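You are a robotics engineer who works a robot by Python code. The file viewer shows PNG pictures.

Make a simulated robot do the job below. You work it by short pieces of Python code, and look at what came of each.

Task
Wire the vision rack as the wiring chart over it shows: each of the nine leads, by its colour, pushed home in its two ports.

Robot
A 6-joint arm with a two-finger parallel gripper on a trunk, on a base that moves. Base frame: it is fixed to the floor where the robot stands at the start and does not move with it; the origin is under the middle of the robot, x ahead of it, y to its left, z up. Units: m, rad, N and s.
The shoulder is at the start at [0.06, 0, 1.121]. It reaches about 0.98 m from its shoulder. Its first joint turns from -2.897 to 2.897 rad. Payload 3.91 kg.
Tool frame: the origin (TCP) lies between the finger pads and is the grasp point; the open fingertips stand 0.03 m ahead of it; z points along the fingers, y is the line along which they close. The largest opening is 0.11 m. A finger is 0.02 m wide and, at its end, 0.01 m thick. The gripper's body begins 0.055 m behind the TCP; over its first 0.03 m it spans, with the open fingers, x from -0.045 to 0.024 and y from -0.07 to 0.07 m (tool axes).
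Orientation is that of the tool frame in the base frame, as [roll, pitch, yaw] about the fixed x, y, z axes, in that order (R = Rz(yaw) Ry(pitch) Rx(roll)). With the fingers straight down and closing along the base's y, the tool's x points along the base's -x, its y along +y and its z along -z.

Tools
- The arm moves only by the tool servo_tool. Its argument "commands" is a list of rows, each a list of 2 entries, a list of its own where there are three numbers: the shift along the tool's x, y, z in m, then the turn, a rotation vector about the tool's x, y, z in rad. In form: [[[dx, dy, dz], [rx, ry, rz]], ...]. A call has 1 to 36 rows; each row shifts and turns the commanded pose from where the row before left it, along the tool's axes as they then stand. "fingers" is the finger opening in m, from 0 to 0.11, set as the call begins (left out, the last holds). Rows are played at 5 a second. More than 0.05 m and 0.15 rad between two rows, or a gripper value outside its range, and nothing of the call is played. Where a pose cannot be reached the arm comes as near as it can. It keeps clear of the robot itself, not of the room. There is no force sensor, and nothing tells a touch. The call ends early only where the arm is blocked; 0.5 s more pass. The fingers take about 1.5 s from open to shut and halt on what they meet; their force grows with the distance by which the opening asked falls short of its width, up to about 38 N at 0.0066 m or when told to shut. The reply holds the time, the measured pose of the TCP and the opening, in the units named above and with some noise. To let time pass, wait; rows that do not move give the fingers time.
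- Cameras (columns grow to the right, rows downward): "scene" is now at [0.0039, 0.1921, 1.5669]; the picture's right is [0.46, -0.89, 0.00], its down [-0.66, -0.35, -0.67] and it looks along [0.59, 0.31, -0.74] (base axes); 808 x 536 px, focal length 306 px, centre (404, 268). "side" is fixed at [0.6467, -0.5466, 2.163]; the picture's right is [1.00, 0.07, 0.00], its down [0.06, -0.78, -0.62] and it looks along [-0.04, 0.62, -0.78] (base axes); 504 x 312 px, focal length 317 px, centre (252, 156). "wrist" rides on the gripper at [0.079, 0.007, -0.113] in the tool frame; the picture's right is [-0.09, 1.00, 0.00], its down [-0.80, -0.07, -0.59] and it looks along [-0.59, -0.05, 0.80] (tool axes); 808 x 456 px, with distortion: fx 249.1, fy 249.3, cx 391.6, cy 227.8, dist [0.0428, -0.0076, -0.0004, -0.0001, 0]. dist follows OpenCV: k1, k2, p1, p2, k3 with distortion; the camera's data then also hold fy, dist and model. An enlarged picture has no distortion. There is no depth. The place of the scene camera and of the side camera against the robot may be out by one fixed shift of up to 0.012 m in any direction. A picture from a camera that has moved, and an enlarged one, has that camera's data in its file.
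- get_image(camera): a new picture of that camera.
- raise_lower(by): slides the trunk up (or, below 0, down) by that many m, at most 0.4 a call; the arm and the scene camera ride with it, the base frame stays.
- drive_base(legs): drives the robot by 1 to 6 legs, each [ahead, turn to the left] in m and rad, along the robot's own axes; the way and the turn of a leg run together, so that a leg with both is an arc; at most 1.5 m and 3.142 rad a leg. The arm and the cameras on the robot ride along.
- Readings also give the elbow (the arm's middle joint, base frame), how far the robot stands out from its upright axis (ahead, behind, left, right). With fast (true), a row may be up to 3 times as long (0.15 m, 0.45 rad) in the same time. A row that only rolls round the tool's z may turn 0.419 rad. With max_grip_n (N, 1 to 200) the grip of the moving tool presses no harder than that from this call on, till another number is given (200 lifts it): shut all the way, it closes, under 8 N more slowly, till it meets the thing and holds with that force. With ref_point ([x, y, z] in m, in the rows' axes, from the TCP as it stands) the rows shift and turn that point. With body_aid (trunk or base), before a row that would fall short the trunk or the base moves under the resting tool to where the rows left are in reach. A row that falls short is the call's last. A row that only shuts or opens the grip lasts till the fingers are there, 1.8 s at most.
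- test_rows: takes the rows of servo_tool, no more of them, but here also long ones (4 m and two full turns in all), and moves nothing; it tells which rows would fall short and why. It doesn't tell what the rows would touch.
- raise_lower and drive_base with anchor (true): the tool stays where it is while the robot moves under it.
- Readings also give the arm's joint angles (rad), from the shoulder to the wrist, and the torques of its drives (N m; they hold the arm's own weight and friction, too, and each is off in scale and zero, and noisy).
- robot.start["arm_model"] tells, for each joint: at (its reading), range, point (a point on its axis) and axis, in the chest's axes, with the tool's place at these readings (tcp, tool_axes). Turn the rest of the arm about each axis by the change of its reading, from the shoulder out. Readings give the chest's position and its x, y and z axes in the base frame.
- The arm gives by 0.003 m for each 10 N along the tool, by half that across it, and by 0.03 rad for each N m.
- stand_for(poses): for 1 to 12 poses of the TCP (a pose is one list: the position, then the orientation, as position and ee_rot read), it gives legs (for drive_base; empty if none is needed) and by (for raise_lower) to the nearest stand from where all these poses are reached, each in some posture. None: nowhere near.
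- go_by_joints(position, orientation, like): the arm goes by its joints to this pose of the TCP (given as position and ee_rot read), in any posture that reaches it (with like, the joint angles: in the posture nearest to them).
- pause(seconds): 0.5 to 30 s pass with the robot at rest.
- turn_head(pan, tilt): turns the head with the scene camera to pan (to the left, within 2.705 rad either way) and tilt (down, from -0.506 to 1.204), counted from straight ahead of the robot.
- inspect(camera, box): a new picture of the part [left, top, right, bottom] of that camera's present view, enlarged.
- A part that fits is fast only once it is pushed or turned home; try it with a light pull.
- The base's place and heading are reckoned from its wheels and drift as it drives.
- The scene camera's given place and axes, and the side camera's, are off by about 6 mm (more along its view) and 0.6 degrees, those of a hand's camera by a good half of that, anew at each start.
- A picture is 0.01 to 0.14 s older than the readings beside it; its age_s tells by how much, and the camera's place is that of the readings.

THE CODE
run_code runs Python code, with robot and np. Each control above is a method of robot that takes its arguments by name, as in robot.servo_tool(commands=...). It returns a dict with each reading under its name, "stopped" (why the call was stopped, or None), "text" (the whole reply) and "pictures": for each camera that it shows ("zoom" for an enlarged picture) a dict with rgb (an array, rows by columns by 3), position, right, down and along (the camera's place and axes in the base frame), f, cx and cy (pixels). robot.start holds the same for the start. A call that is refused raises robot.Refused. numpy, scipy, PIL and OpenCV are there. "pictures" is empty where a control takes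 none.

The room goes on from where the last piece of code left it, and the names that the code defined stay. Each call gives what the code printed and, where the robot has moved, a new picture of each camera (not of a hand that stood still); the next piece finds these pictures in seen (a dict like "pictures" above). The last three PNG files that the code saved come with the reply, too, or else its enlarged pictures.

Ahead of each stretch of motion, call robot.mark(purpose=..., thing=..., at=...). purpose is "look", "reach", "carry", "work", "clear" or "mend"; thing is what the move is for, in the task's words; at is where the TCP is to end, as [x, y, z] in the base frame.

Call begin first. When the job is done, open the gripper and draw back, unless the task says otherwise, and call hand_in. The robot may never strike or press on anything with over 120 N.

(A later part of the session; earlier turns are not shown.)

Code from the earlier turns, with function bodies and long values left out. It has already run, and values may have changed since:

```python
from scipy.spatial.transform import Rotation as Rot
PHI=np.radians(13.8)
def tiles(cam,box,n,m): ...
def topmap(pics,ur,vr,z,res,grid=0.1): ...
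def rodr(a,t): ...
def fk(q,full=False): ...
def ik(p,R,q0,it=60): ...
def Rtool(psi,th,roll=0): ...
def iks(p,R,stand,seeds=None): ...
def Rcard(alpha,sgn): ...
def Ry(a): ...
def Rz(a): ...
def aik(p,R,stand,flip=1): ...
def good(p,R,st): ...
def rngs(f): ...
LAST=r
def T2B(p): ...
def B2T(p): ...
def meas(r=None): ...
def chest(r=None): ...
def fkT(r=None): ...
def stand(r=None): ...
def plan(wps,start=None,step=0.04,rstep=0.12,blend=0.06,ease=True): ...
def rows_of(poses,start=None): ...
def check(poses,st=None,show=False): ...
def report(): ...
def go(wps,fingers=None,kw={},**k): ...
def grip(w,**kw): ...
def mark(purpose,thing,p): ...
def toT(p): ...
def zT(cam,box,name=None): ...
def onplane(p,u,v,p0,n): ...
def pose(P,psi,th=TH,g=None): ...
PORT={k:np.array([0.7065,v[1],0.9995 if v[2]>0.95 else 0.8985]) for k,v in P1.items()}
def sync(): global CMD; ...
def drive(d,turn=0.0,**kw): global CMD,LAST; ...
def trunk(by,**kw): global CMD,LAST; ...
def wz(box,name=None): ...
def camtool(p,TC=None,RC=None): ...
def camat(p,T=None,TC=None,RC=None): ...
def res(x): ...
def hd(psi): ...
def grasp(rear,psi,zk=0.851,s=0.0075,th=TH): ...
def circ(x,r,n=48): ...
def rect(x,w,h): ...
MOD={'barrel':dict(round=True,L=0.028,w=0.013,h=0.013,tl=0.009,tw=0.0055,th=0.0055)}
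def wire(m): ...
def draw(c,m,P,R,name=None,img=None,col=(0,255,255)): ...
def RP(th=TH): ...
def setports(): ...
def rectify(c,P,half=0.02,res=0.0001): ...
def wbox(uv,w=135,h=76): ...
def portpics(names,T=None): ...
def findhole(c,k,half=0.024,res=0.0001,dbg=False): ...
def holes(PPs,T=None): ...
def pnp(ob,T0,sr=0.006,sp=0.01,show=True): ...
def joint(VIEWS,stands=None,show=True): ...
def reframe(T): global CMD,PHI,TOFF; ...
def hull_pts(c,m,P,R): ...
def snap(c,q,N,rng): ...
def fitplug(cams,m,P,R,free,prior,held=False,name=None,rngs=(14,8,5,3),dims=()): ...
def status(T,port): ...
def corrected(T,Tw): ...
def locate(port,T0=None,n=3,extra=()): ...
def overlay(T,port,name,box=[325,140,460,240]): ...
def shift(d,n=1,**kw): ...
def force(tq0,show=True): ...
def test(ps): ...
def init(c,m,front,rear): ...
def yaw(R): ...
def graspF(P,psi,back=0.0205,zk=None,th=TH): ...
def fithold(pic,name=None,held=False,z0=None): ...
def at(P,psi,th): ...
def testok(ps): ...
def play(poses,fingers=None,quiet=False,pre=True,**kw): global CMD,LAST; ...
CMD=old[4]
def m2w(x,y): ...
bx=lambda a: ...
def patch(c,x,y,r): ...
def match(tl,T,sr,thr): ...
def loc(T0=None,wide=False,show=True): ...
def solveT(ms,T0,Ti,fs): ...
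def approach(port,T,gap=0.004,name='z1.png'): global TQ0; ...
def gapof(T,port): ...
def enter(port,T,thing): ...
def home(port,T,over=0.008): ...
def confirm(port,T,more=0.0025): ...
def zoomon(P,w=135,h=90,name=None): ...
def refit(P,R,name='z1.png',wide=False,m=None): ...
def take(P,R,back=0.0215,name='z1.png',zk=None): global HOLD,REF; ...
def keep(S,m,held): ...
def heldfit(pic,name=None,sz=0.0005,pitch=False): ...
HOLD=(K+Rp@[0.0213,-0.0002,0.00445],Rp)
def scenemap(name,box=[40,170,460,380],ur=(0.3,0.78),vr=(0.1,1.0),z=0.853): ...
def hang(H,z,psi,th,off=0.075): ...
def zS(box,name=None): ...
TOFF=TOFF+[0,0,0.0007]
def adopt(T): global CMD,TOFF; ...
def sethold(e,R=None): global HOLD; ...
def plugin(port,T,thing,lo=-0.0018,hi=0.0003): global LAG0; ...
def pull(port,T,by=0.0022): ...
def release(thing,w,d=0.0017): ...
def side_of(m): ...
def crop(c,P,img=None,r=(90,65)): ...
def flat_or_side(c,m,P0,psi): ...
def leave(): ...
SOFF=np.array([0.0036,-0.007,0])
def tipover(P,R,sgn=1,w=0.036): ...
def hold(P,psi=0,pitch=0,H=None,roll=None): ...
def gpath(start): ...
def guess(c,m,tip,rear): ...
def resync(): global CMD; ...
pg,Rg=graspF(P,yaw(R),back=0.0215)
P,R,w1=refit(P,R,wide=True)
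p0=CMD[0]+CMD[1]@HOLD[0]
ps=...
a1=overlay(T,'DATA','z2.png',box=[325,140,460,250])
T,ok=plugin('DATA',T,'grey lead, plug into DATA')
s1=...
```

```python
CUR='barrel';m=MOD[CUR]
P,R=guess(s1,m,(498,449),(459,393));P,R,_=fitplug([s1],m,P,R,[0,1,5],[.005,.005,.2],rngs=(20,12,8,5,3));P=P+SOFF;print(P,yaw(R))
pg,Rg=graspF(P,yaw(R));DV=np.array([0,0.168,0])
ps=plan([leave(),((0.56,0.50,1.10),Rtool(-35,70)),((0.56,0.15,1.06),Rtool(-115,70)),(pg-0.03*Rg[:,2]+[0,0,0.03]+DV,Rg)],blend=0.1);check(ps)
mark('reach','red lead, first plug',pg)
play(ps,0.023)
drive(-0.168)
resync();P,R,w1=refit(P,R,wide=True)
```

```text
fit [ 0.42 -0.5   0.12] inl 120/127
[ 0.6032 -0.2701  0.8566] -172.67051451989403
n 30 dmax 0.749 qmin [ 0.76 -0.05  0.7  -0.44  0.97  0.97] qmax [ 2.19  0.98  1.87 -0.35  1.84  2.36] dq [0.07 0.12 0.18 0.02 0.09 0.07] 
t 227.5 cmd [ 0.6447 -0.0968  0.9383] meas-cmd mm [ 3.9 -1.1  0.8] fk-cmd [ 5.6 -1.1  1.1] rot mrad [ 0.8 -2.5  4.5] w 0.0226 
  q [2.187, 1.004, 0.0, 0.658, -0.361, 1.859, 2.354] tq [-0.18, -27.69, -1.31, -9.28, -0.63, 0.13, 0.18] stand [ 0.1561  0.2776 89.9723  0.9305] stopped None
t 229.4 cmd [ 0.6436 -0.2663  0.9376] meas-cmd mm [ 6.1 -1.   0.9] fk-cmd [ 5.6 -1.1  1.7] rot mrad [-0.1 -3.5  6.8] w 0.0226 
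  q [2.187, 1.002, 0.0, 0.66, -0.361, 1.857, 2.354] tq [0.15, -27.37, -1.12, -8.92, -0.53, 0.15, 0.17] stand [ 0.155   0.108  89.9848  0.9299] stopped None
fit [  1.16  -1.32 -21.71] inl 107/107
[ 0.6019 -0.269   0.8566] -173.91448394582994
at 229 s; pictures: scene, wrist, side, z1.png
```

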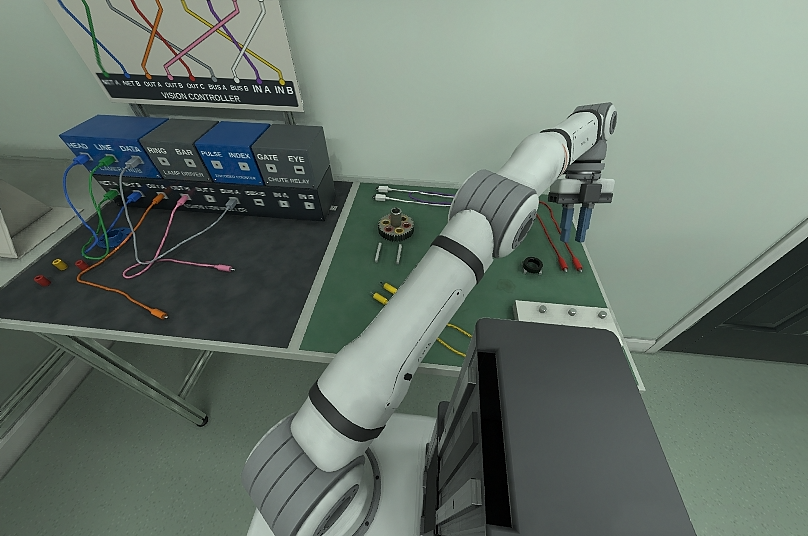

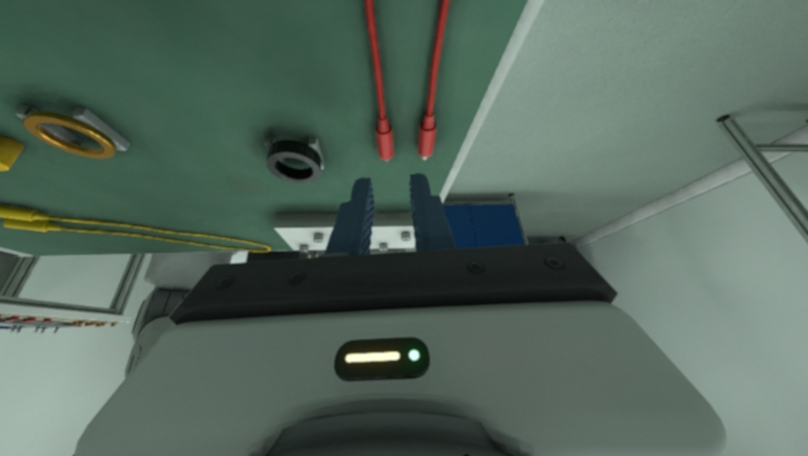

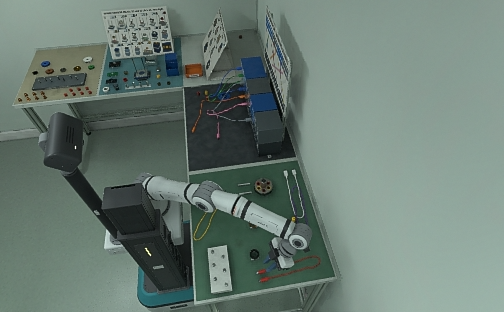

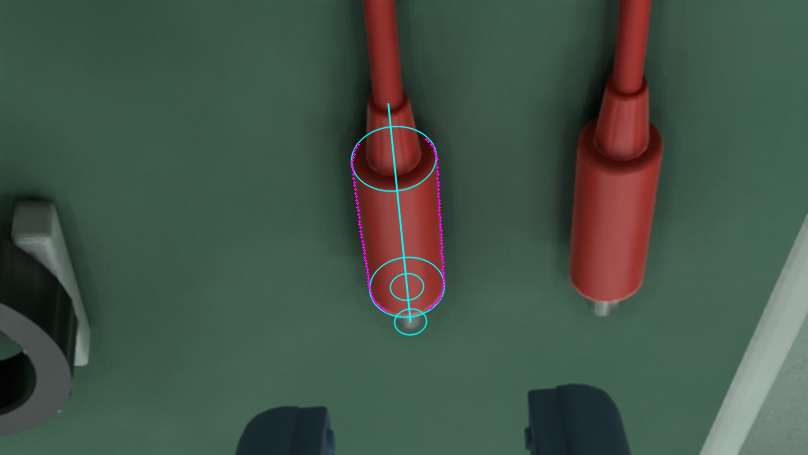

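```python
def resync():
    global CMD
    dr=0.5*(Rot.from_matrix(fkT()[1]@CMD[1].T).as_rotvec()+Rot.from_matrix(meas()[1]@CMD[1].T).as_rotvec())
    CMD=(0.6*fkT()[0]+0.4*meas()[0],Rot.from_rotvec(0.5*dr).as_matrix()@CMD[1])
take(P,R,back=0.0208)
assert 0.009<LAST['width']<0.0125
mark('carry','red lead, plug to OUT C',hold(PORT['OUT C'])[0])
p0=CMD[0]+CMD[1]@HOLD[0]
ps=plan([at(p0+[-0.002,0,0.05],-174,60),hang((0.675,-0.275),1.03,-135,55),hang((0.665,-0.285),1.21,-85,32),hang((0.64,-0.29),1.37,-50,14),hang((0.60,-0.26),1.46,-42,10)],step=0.033);check(ps)
play(ps)
zS([190,190,350,312],'z2.png');
```

```text
t 231.5 cmd [ 0.6288 -0.2661  0.8823] meas-cmd mm [-1.5 -0.1 -0.3] fk-cmd [0.  0.1 0.4] rot mrad [-0.3 -1.6  5.8] w 0.0107 
  q [2.204, 0.956, 0.0, 0.904, -0.347, 1.674, 2.428] tq [0.16, -25.99, -0.71, -8.4, -0.42, 0.1, 0.21] stand [ 0.1548  0.1083 89.9792  0.9299] stopped None
fit [-0.41  0.27 -0.02 -6.72] inl 104/104
in hand [20.3941  0.2675  5.1817]
n 26 dmax 0.749 qmin [ 2.12  0.15  0.7  -0.88  0.48 -0.08] qmax [2.35 0.95 1.16 0.09 1.79 2.42] dq [0.03 0.05 0.05 0.19 0.12 0.21] 
t 237.3 cmd [ 0.6084 -0.2675  1.4561] meas-cmd mm [-2.1  1.1  0.6] fk-cmd [-2.1 -0.9  0. ] rot mrad [ 2.3 -4.5  5.4] w 0.0107 
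  q [2.36, 0.147, 0.0, 1.047, 0.122, 0.553, -0.112] tq [-0.17, -13.23, -1.75, -9.4, -0.06, -1.4, 0.23] stand [ 0.1548  0.1083 89.9779  0.9299] stopped None
at 237 s; pictures: scene, wrist, side, z1.png, z2.png
```

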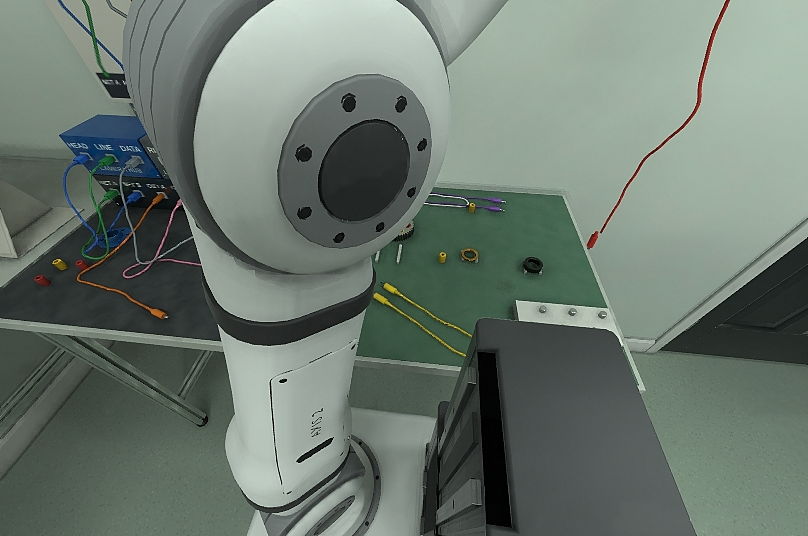

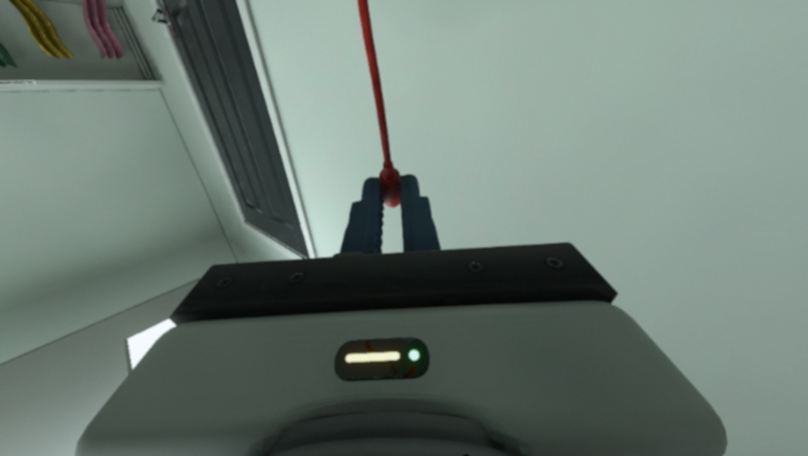

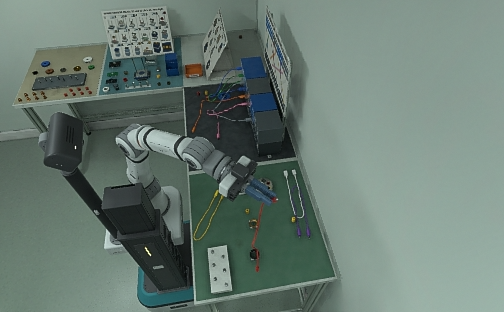

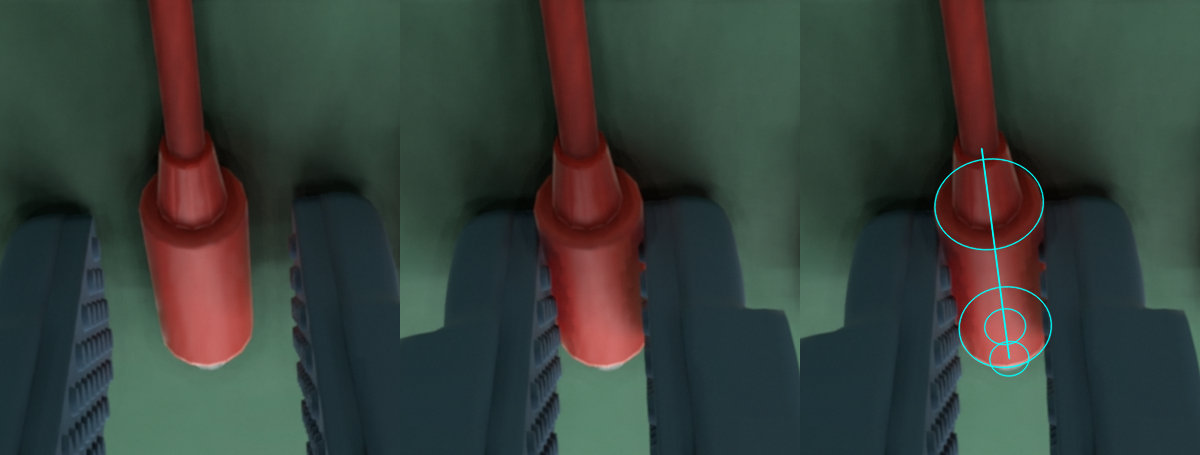

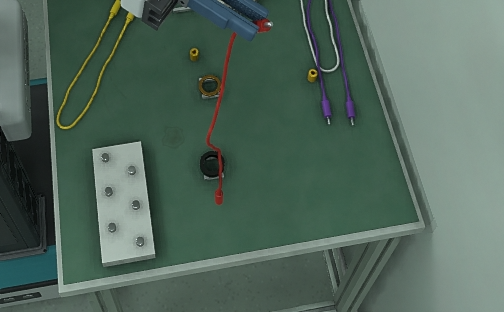

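```python
ps=plan([hang((0.54,-0.05),1.46,-20,18),hang((0.545,0.21),1.41,30,32),hang((0.555,0.26),1.35,38,38),hang((0.565,0.40),1.20,35,52),hang((0.565,0.53),1.06,20,60),hold((0.64,0.612,0.94),2),hold(PORT['OUT C']-[0.032,0,0])],step=0.03,rstep=0.1);check(ps)
play(ps)
T=loc(wide=True);status(T,'OUT C');a1=overlay(T,'OUT C','z1.png',box=[325,140,460,250])
e,H=heldfit(a1);heldfit(a1,sz=0.003);heldfit(a1,sz=0.003,pitch=True);
```

```text
n 41 dmax 0.702 qmin [ 0.69 -0.26  1.07 -0.55  0.56 -0.62] qmax [2.35 0.58 1.61 0.56 1.18 1.19] dq [0.07 0.06 0.05 0.07 0.04 0.14] 
t 249.9 cmd [0.6478 0.6175 0.9258] meas-cmd mm [-7.8  1.1 -1.4] fk-cmd [-7.6  0.9  0.1] rot mrad [-3.1 -8.4  8.5] w 0.0107 
  q [0.705, 0.565, 0.0, 1.508, -0.571, 0.789, 1.206] tq [0.23, -21.72, -1.22, -9.16, -0.65, -0.51, 0.23] stand [ 0.1549  0.1097 89.9792  0.9301] stopped None
loc n 105 inl 99 med 0.06 mm T-CMD mm [-8.05  1.94 -0.72] mrad [-1.5 -2.   4.8]
OUT C tip-port mm [-31.01   2.08  -0.65] face gap 40.01 roll,pitch,yaw deg [-0.08 -0.11  0.27]
fit [-0.75 -0.12  0.29] inl 44/46
held fit [19.6395 -0.1159  5.475 ] HOLD [20.3941  0.      5.1817]
fit [-0.96 -0.11  0.43] inl 43/46
held fit [19.4333 -0.1104  5.6156] HOLD [20.3941  0.      5.1817]
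fit [ -0.05  -0.15   0.01 -16.12] inl 44/45
held fit [20.3449 -0.146   5.1947] HOLD [20.3941  0.      5.1817]
at 250 s; pictures: scene, wrist, side, z1.png
```

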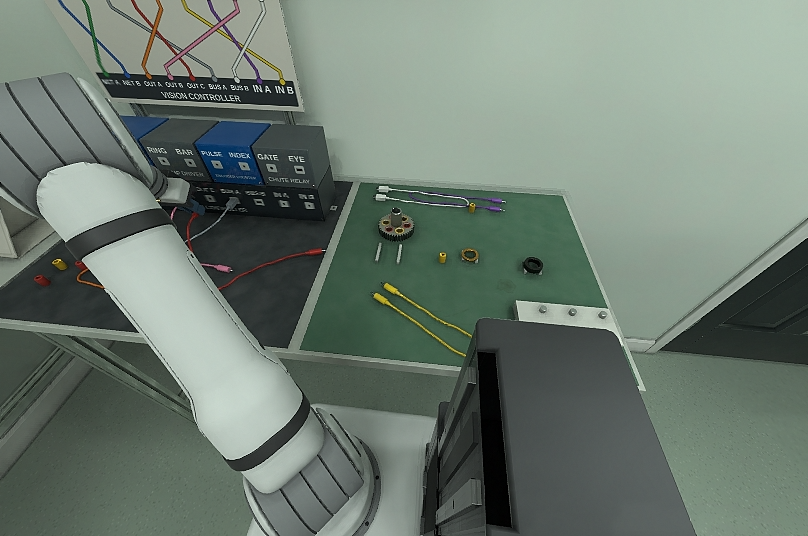

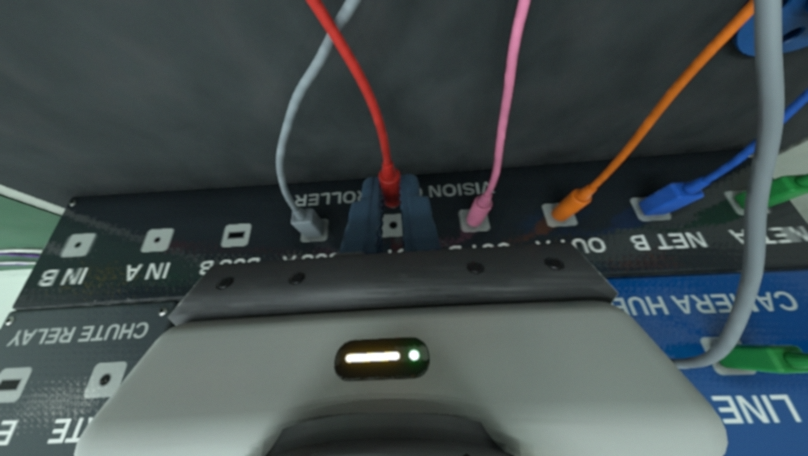

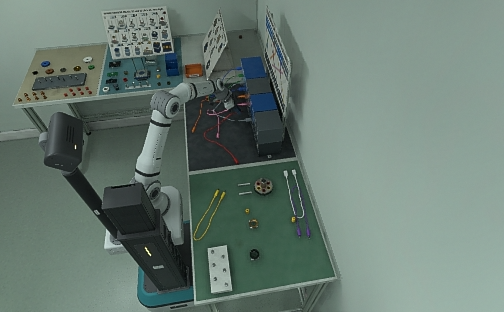

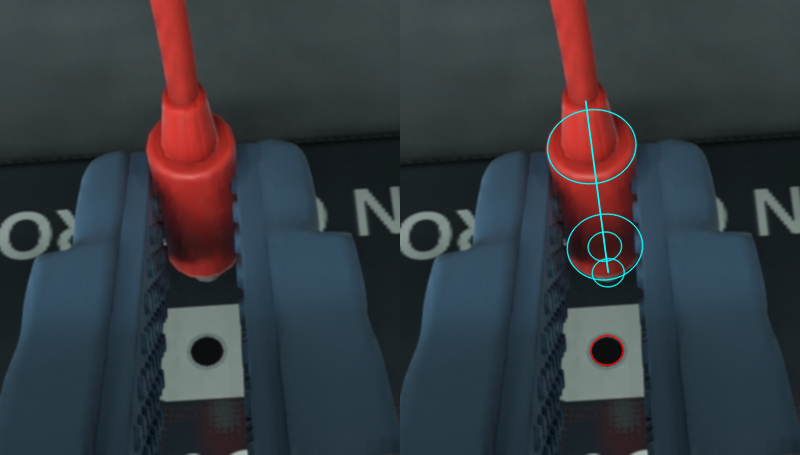

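```python
def adopt(T):
    global CMD,TOFF
    f=fkT()[0];TOFF=TOFF+0.7*(Rz(PHI)@((f-T[0])*[1,1,0]))
    dr=0.5*(Rot.from_matrix(fkT()[1]@CMD[1].T).as_rotvec()+Rot.from_matrix(meas()[1]@CMD[1].T).as_rotvec())
    CMD=(T[0].copy(),Rot.from_rotvec(0.7*dr).as_matrix()@CMD[1])
adopt(T);sethold([0.0201,-0.00012,0.0053])
T,ok=plugin('OUT C',T,'red lead, plug into OUT C');print(ok)
if ok:
    release('red lead, plug in OUT C',0.024)
    s1=zT('scene',[240,215,375,305],'z1.png')
```

```text
loc n 126 inl 122 med 0.04 mm T-CMD mm [ 0.15  0.22 -0.41] mrad [-1.1  1.9 -5.1]
OUT C tip-port mm [-3.82  0.06 -0.35] face gap 12.82 roll,pitch,yaw deg [-0.1  -0.08 -0.19]
loc n 122 inl 118 med 0.04 mm T-CMD mm [-1.62  0.12 -0.04] mrad [-0.5  7.2 -4.3]
OUT C tip-port mm [ 2.59 -0.06  0.18] face gap 6.41 roll,pitch,yaw deg [0.04 0.3  0.05]
force on plug N [ 3.8  0.5 -0.5]
loc n 119 inl 115 med 0.04 mm T-CMD mm [-8.3   0.25  0.44] mrad [-3.4 23.2 -5.5]
OUT C tip-port mm [ 9.63 -0.04  0.1 ] face gap -0.63 roll,pitch,yaw deg [-0.13  1.22 -0.02]
force on plug N [22.4  1.5  0.2]
lag 0.00845153090260009
OUT C tip-port mm [ 9.57 -0.06  0.28] face gap -0.57 roll,pitch,yaw deg [0.15 0.16 0.06]
force on plug N [-2.  -0.8 -0.3]
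came out by 0.07 mm
True
at 254 s; pictures: scene, wrist, side, z3.png, z1.png
```

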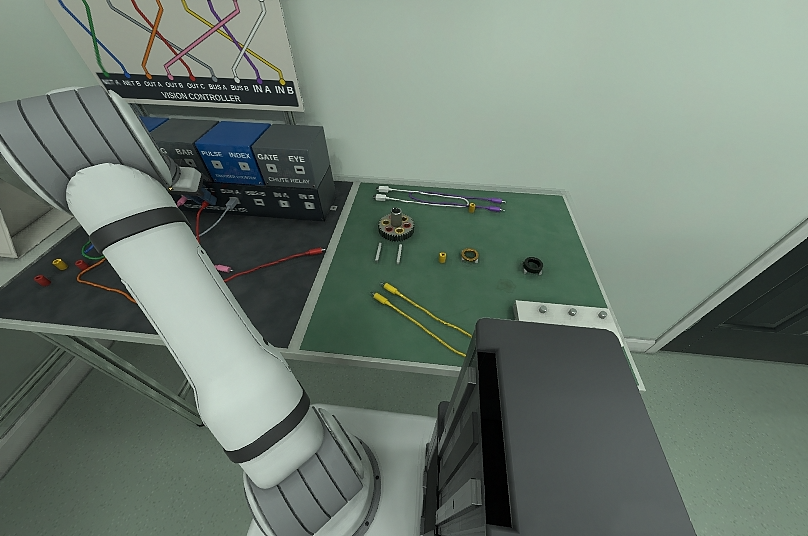

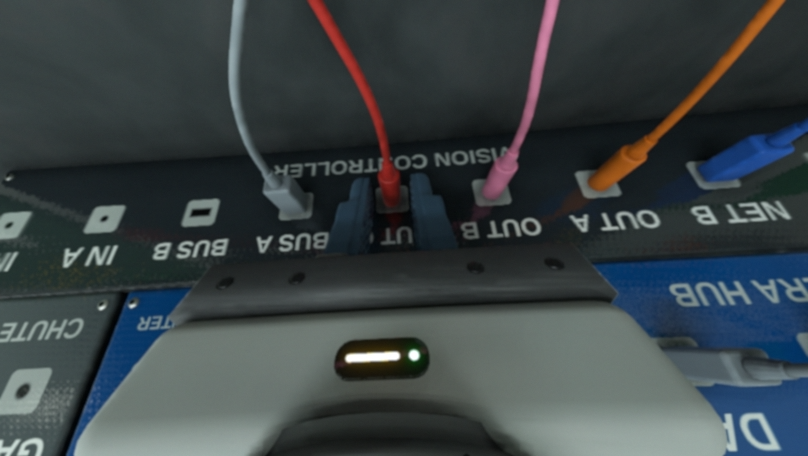

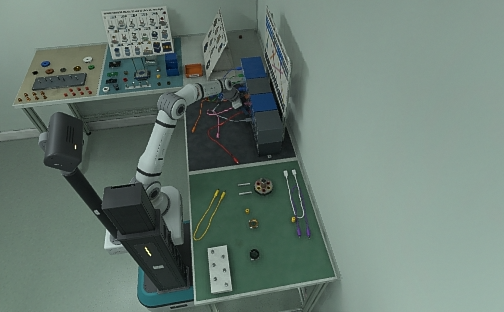

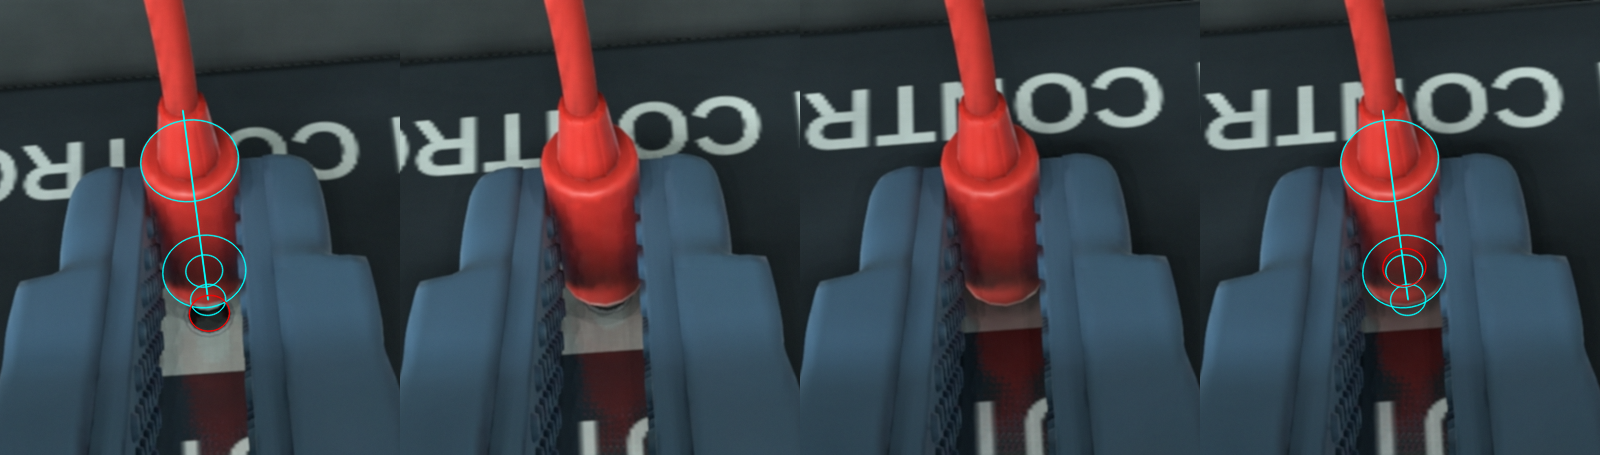

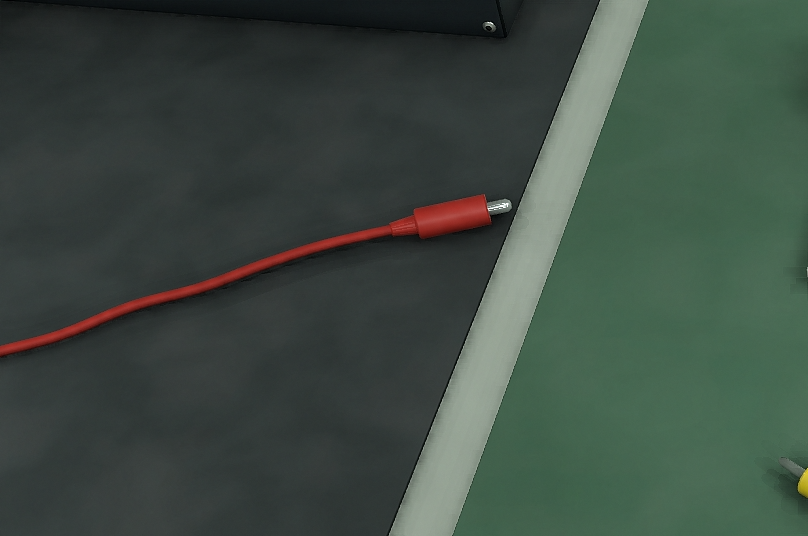

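```python
P,R=guess(s1,m,(488,209),(417,223));P,R,_=fitplug([s1],m,P,R,[0,1,5],[.005,.005,.2],rngs=(20,12,8,5,3));P=P+SOFF;print(P,yaw(R))
pg,Rg=graspF(P,yaw(R))
ps=plan([leave(),((0.58,0.48,0.99),Rtool(-35,62)),(pg-0.05*Rg[:,2],Rg)],blend=0.08);check(ps)
mark('reach','red lead, second plug',pg)
play(ps,0.024)
resync();P,R,w1=refit(P,R,wide=True)
zS([180,70,300,170],'z2.png');
```

```text
fit [-0.12  0.52 31.23] inl 136/136
[0.5949 0.2971 0.8566] -64.92767086825624
n 13 dmax 0.637 qmin [ 0.72  0.28  1.4  -0.59  0.83  1.12] qmax [ 0.95  0.6   1.96 -0.52  1.1   2.08] dq [0.05 0.05 0.06 0.02 0.04 0.11] 
t 256.9 cmd [0.573  0.3441 0.9256] meas-cmd mm [ 1.3 -2.  -1.5] fk-cmd [ 1.  -2.3 -0.3] rot mrad [ 1.1 -1.   2.2] w 0.0237 
  q [0.955, 0.281, 0.0, 1.962, -0.593, 1.08, 2.082] tq [-0.24, -15.24, -1.39, -8.08, -0.65, 0.09, 0.12] stand [ 0.1544  0.1089 89.9848  0.9297] stopped None
fit [  2.58   2.3  -10.15] inl 106/106
[0.5981 0.2958 0.8566] -65.50921482607127
at 257 s; pictures: scene, wrist, side, z1.png, z2.png
```

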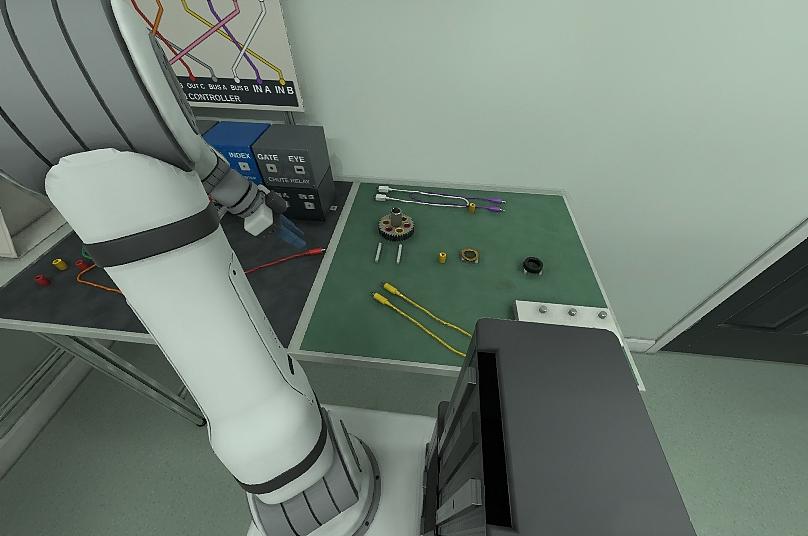

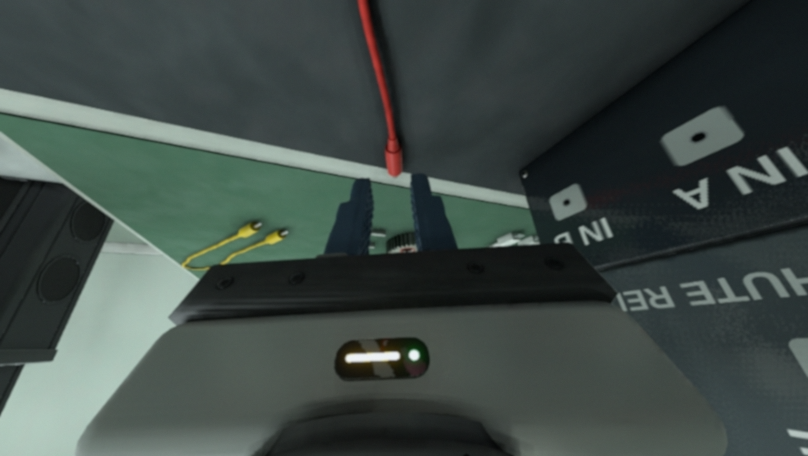

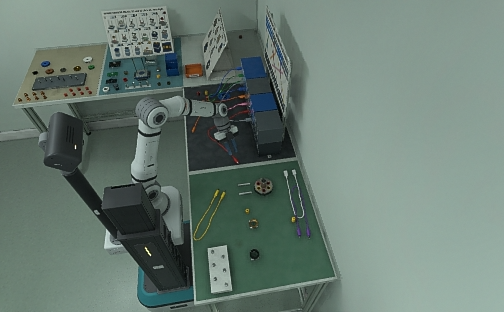

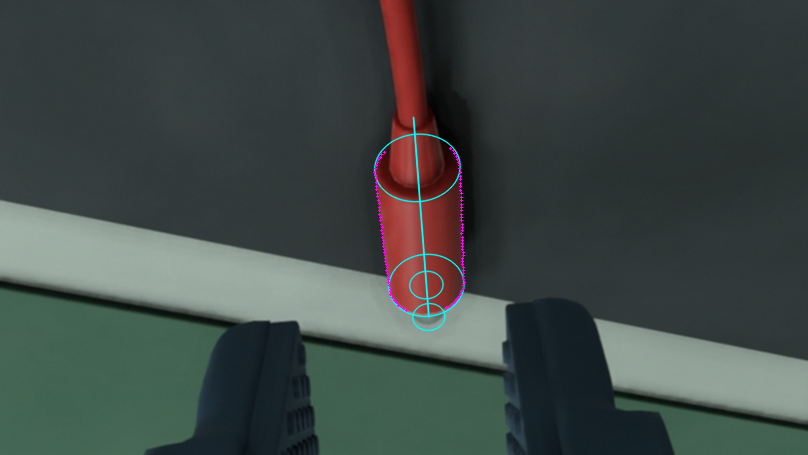

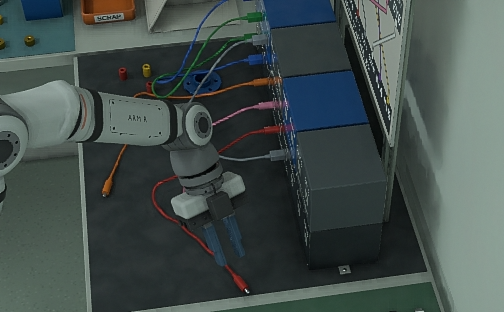

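```python
take(P,R,back=0.0210)
assert 0.009<LAST['width']<0.0125
mark('carry','red lead, plug to RING',hold(PORT['RING'])[0])
p0=CMD[0]+CMD[1]@HOLD[0]
ps=plan([at(p0+[-0.004,0.008,0.05],yaw(R),60),hold((0.60,0.47,1.09),-30),hold((0.635,0.66,1.09),-5),hold((0.66,0.6835,1.025),0),hold(PORT['RING']-[0.031,0,0])],step=0.035,blend=0.08);check(ps)
play(ps)
T=loc(wide=True);status(T,'RING');a1=overlay(T,'RING','z2.png',box=[325,140,460,250])
e,H=heldfit(a1);heldfit(a1,sz=0.003);heldfit(a1,sz=0.003,pitch=True)
zS([180,70,300,170],'z3.png');
```

```text
t 258.9 cmd [0.5868 0.3207 0.8823] meas-cmd mm [1.  1.2 1.3] fk-cmd [0.  1.2 1.3] rot mrad [1.7 0.2 3.8] w 0.0109 
  q [1.007, 0.344, 0.0, 2.004, -0.642, 0.976, 2.119] tq [0.28, -15.91, -0.66, -7.68, -0.57, 0.06, 0.22] stand [ 0.1544  0.109  89.9848  0.9297] stopped None
fit [ 1.71 -0.97 -0.73 -3.86] inl 104/104
in hand [22.7051 -0.9711  4.4679]
n 19 dmax 0.707 qmin [ 0.61  0.2   1.03 -0.63  1.    1.06] qmax [ 1.    0.66  1.99 -0.46  1.32  2.1 ] dq [0.04 0.07 0.11 0.03 0.07 0.08] 
t 263.3 cmd [0.6465 0.6835 1.0265] meas-cmd mm [-0.7  1.8  0.1] fk-cmd [0.6 0.8 1.5] rot mrad [-4.9  4.6  0.6] w 0.0108 
  q [0.648, 0.663, 0.0, 1.052, -0.454, 1.14, 1.056] tq [-0.12, -23.83, -1.17, -9.95, -0.69, -0.48, 0.23] stand [ 0.1543  0.1091 89.9848  0.9297] stopped None
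loc n 186 inl 177 med 0.06 mm T-CMD mm [-0.57  2.98  0.7 ] mrad [-4.3  9.6 -5.4]
RING tip-port mm [-22.82   2.66   0.33] face gap 31.82 roll,pitch,yaw deg [-0.25  0.55 -0.31]
fit [-0.75 -0.15 -0.23] inl 45/47
held fit [21.9511 -0.154   4.24  ] HOLD [22.7051  0.      4.4679]
fit [-0.28 -0.2  -0.61] inl 43/47
held fit [22.4219 -0.1952  3.8584] HOLD [22.7051  0.      4.4679]
fit [  1.22  -0.29  -1.3  -25.41] inl 43/50
held fit [23.9207 -0.2856  3.1637] HOLD [22.7051  0.      4.4679]
at 263 s; pictures: scene, wrist, side, z1.png, z2.png, z3.png
```

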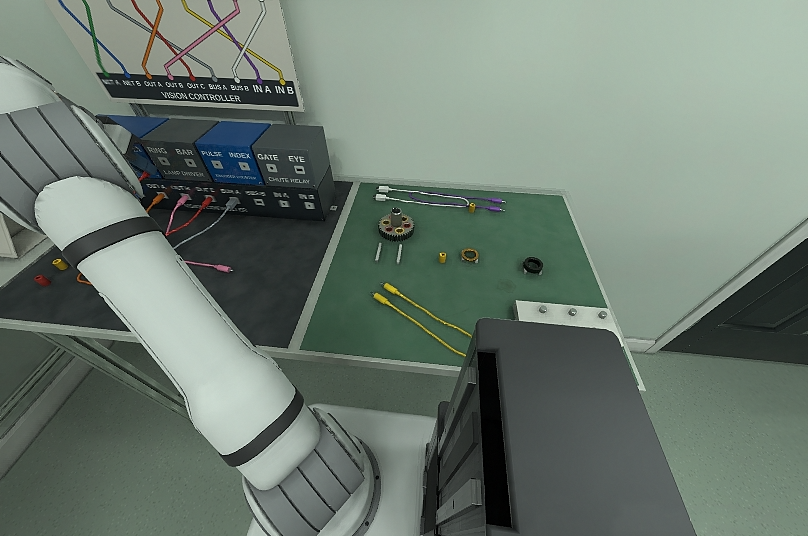

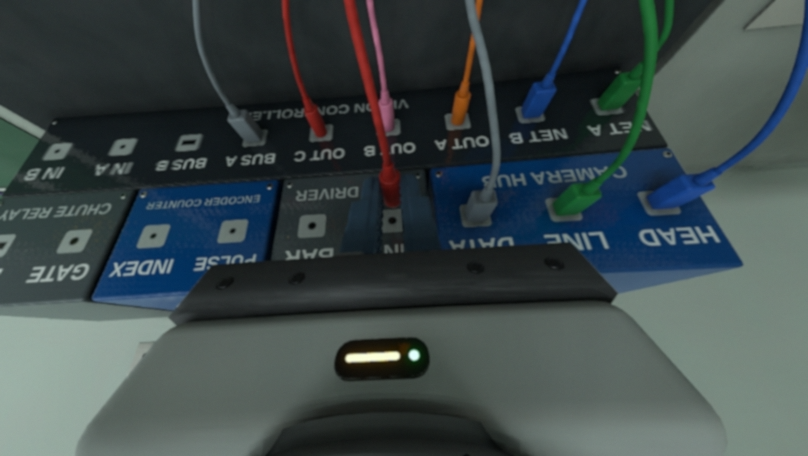

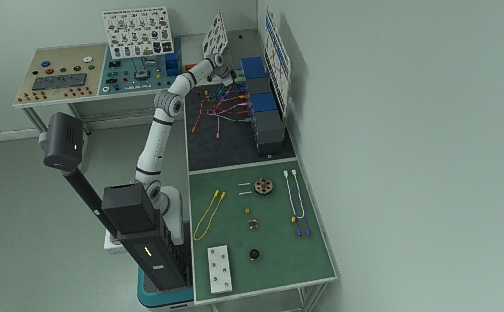

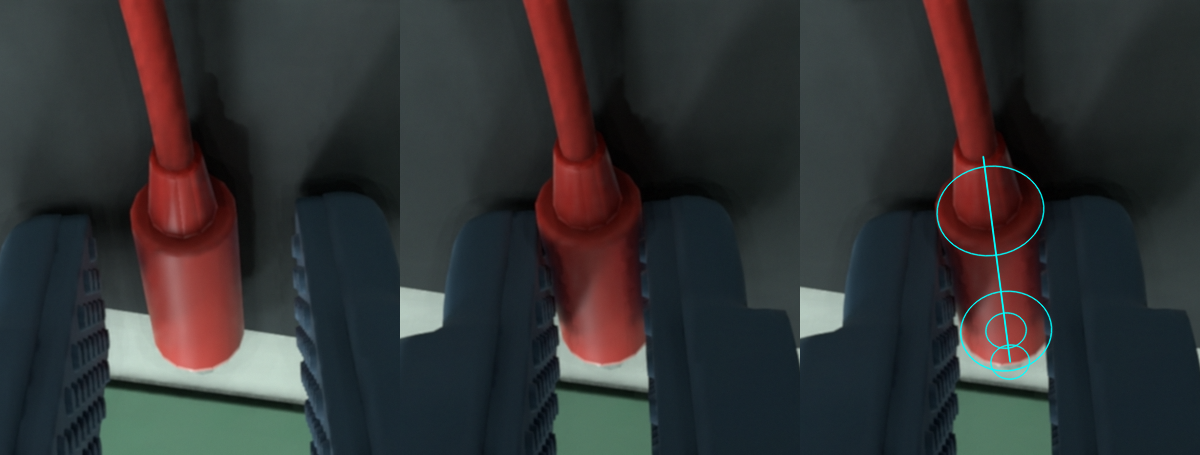

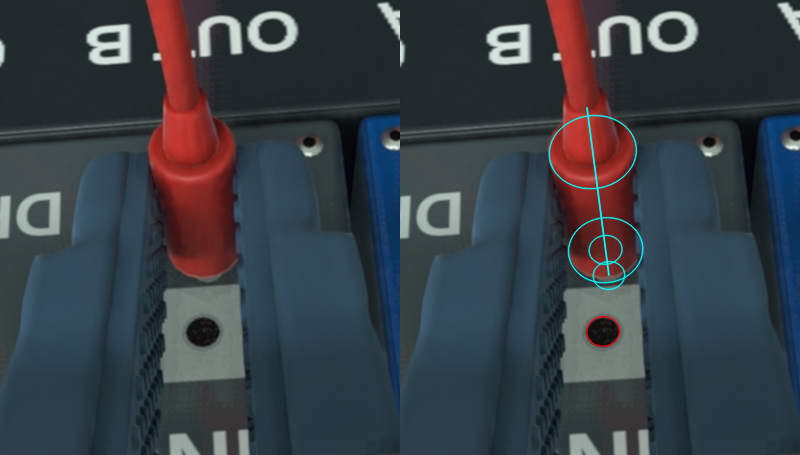

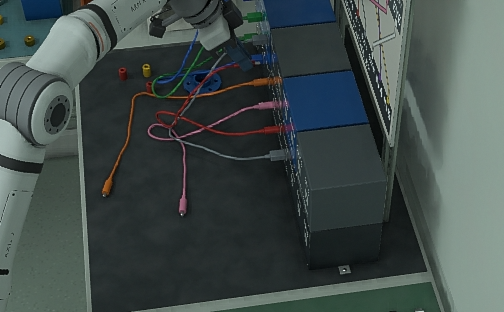

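```python
import inspect as _i
adopt(T); sethold([0.0221,-0.00015,0.0042]); T,ok=plugin('RING',T,'red lead, plug into RING'); print(ok)
```

```text
loc n 159 inl 154 med 0.04 mm T-CMD mm [ 0.52 -0.26  0.92] mrad [ 4.9  7.8 -1.7]
RING tip-port mm [-3.52  0.03  0.87] face gap 12.52 roll,pitch,yaw deg [0.35 0.07 0.18]
loc n 150 inl 146 med 0.04 mm T-CMD mm [-1.69  0.01  0.69] mrad [ 2.  10.8 -8.3]
RING tip-port mm [ 2.21 -0.06 -0.34] face gap 6.79 roll,pitch,yaw deg [-0.17  0.18 -0.38]
force on plug N [ 4.1 -0.2 -0. ]
loc n 127 inl 124 med 0.04 mm T-CMD mm [-8.11  0.06  1.42] mrad [-2.6 28.9 -5.5]
RING tip-port mm [ 9.38 -0.03 -0.28] face gap -0.38 roll,pitch,yaw deg [-0.43  1.22 -0.22]
force on plug N [20.6  2.8  2.7]
lag 0.00863122030300112
RING tip-port mm [ 9.23 -0.03 -0.13] face gap -0.23 roll,pitch,yaw deg [-0.22 -0.15  0.01]
force on plug N [-2.8 -1.   0. ]
came out by 0.14 mm
True
at 267 s; pictures: scene, wrist, side, z3.png
```

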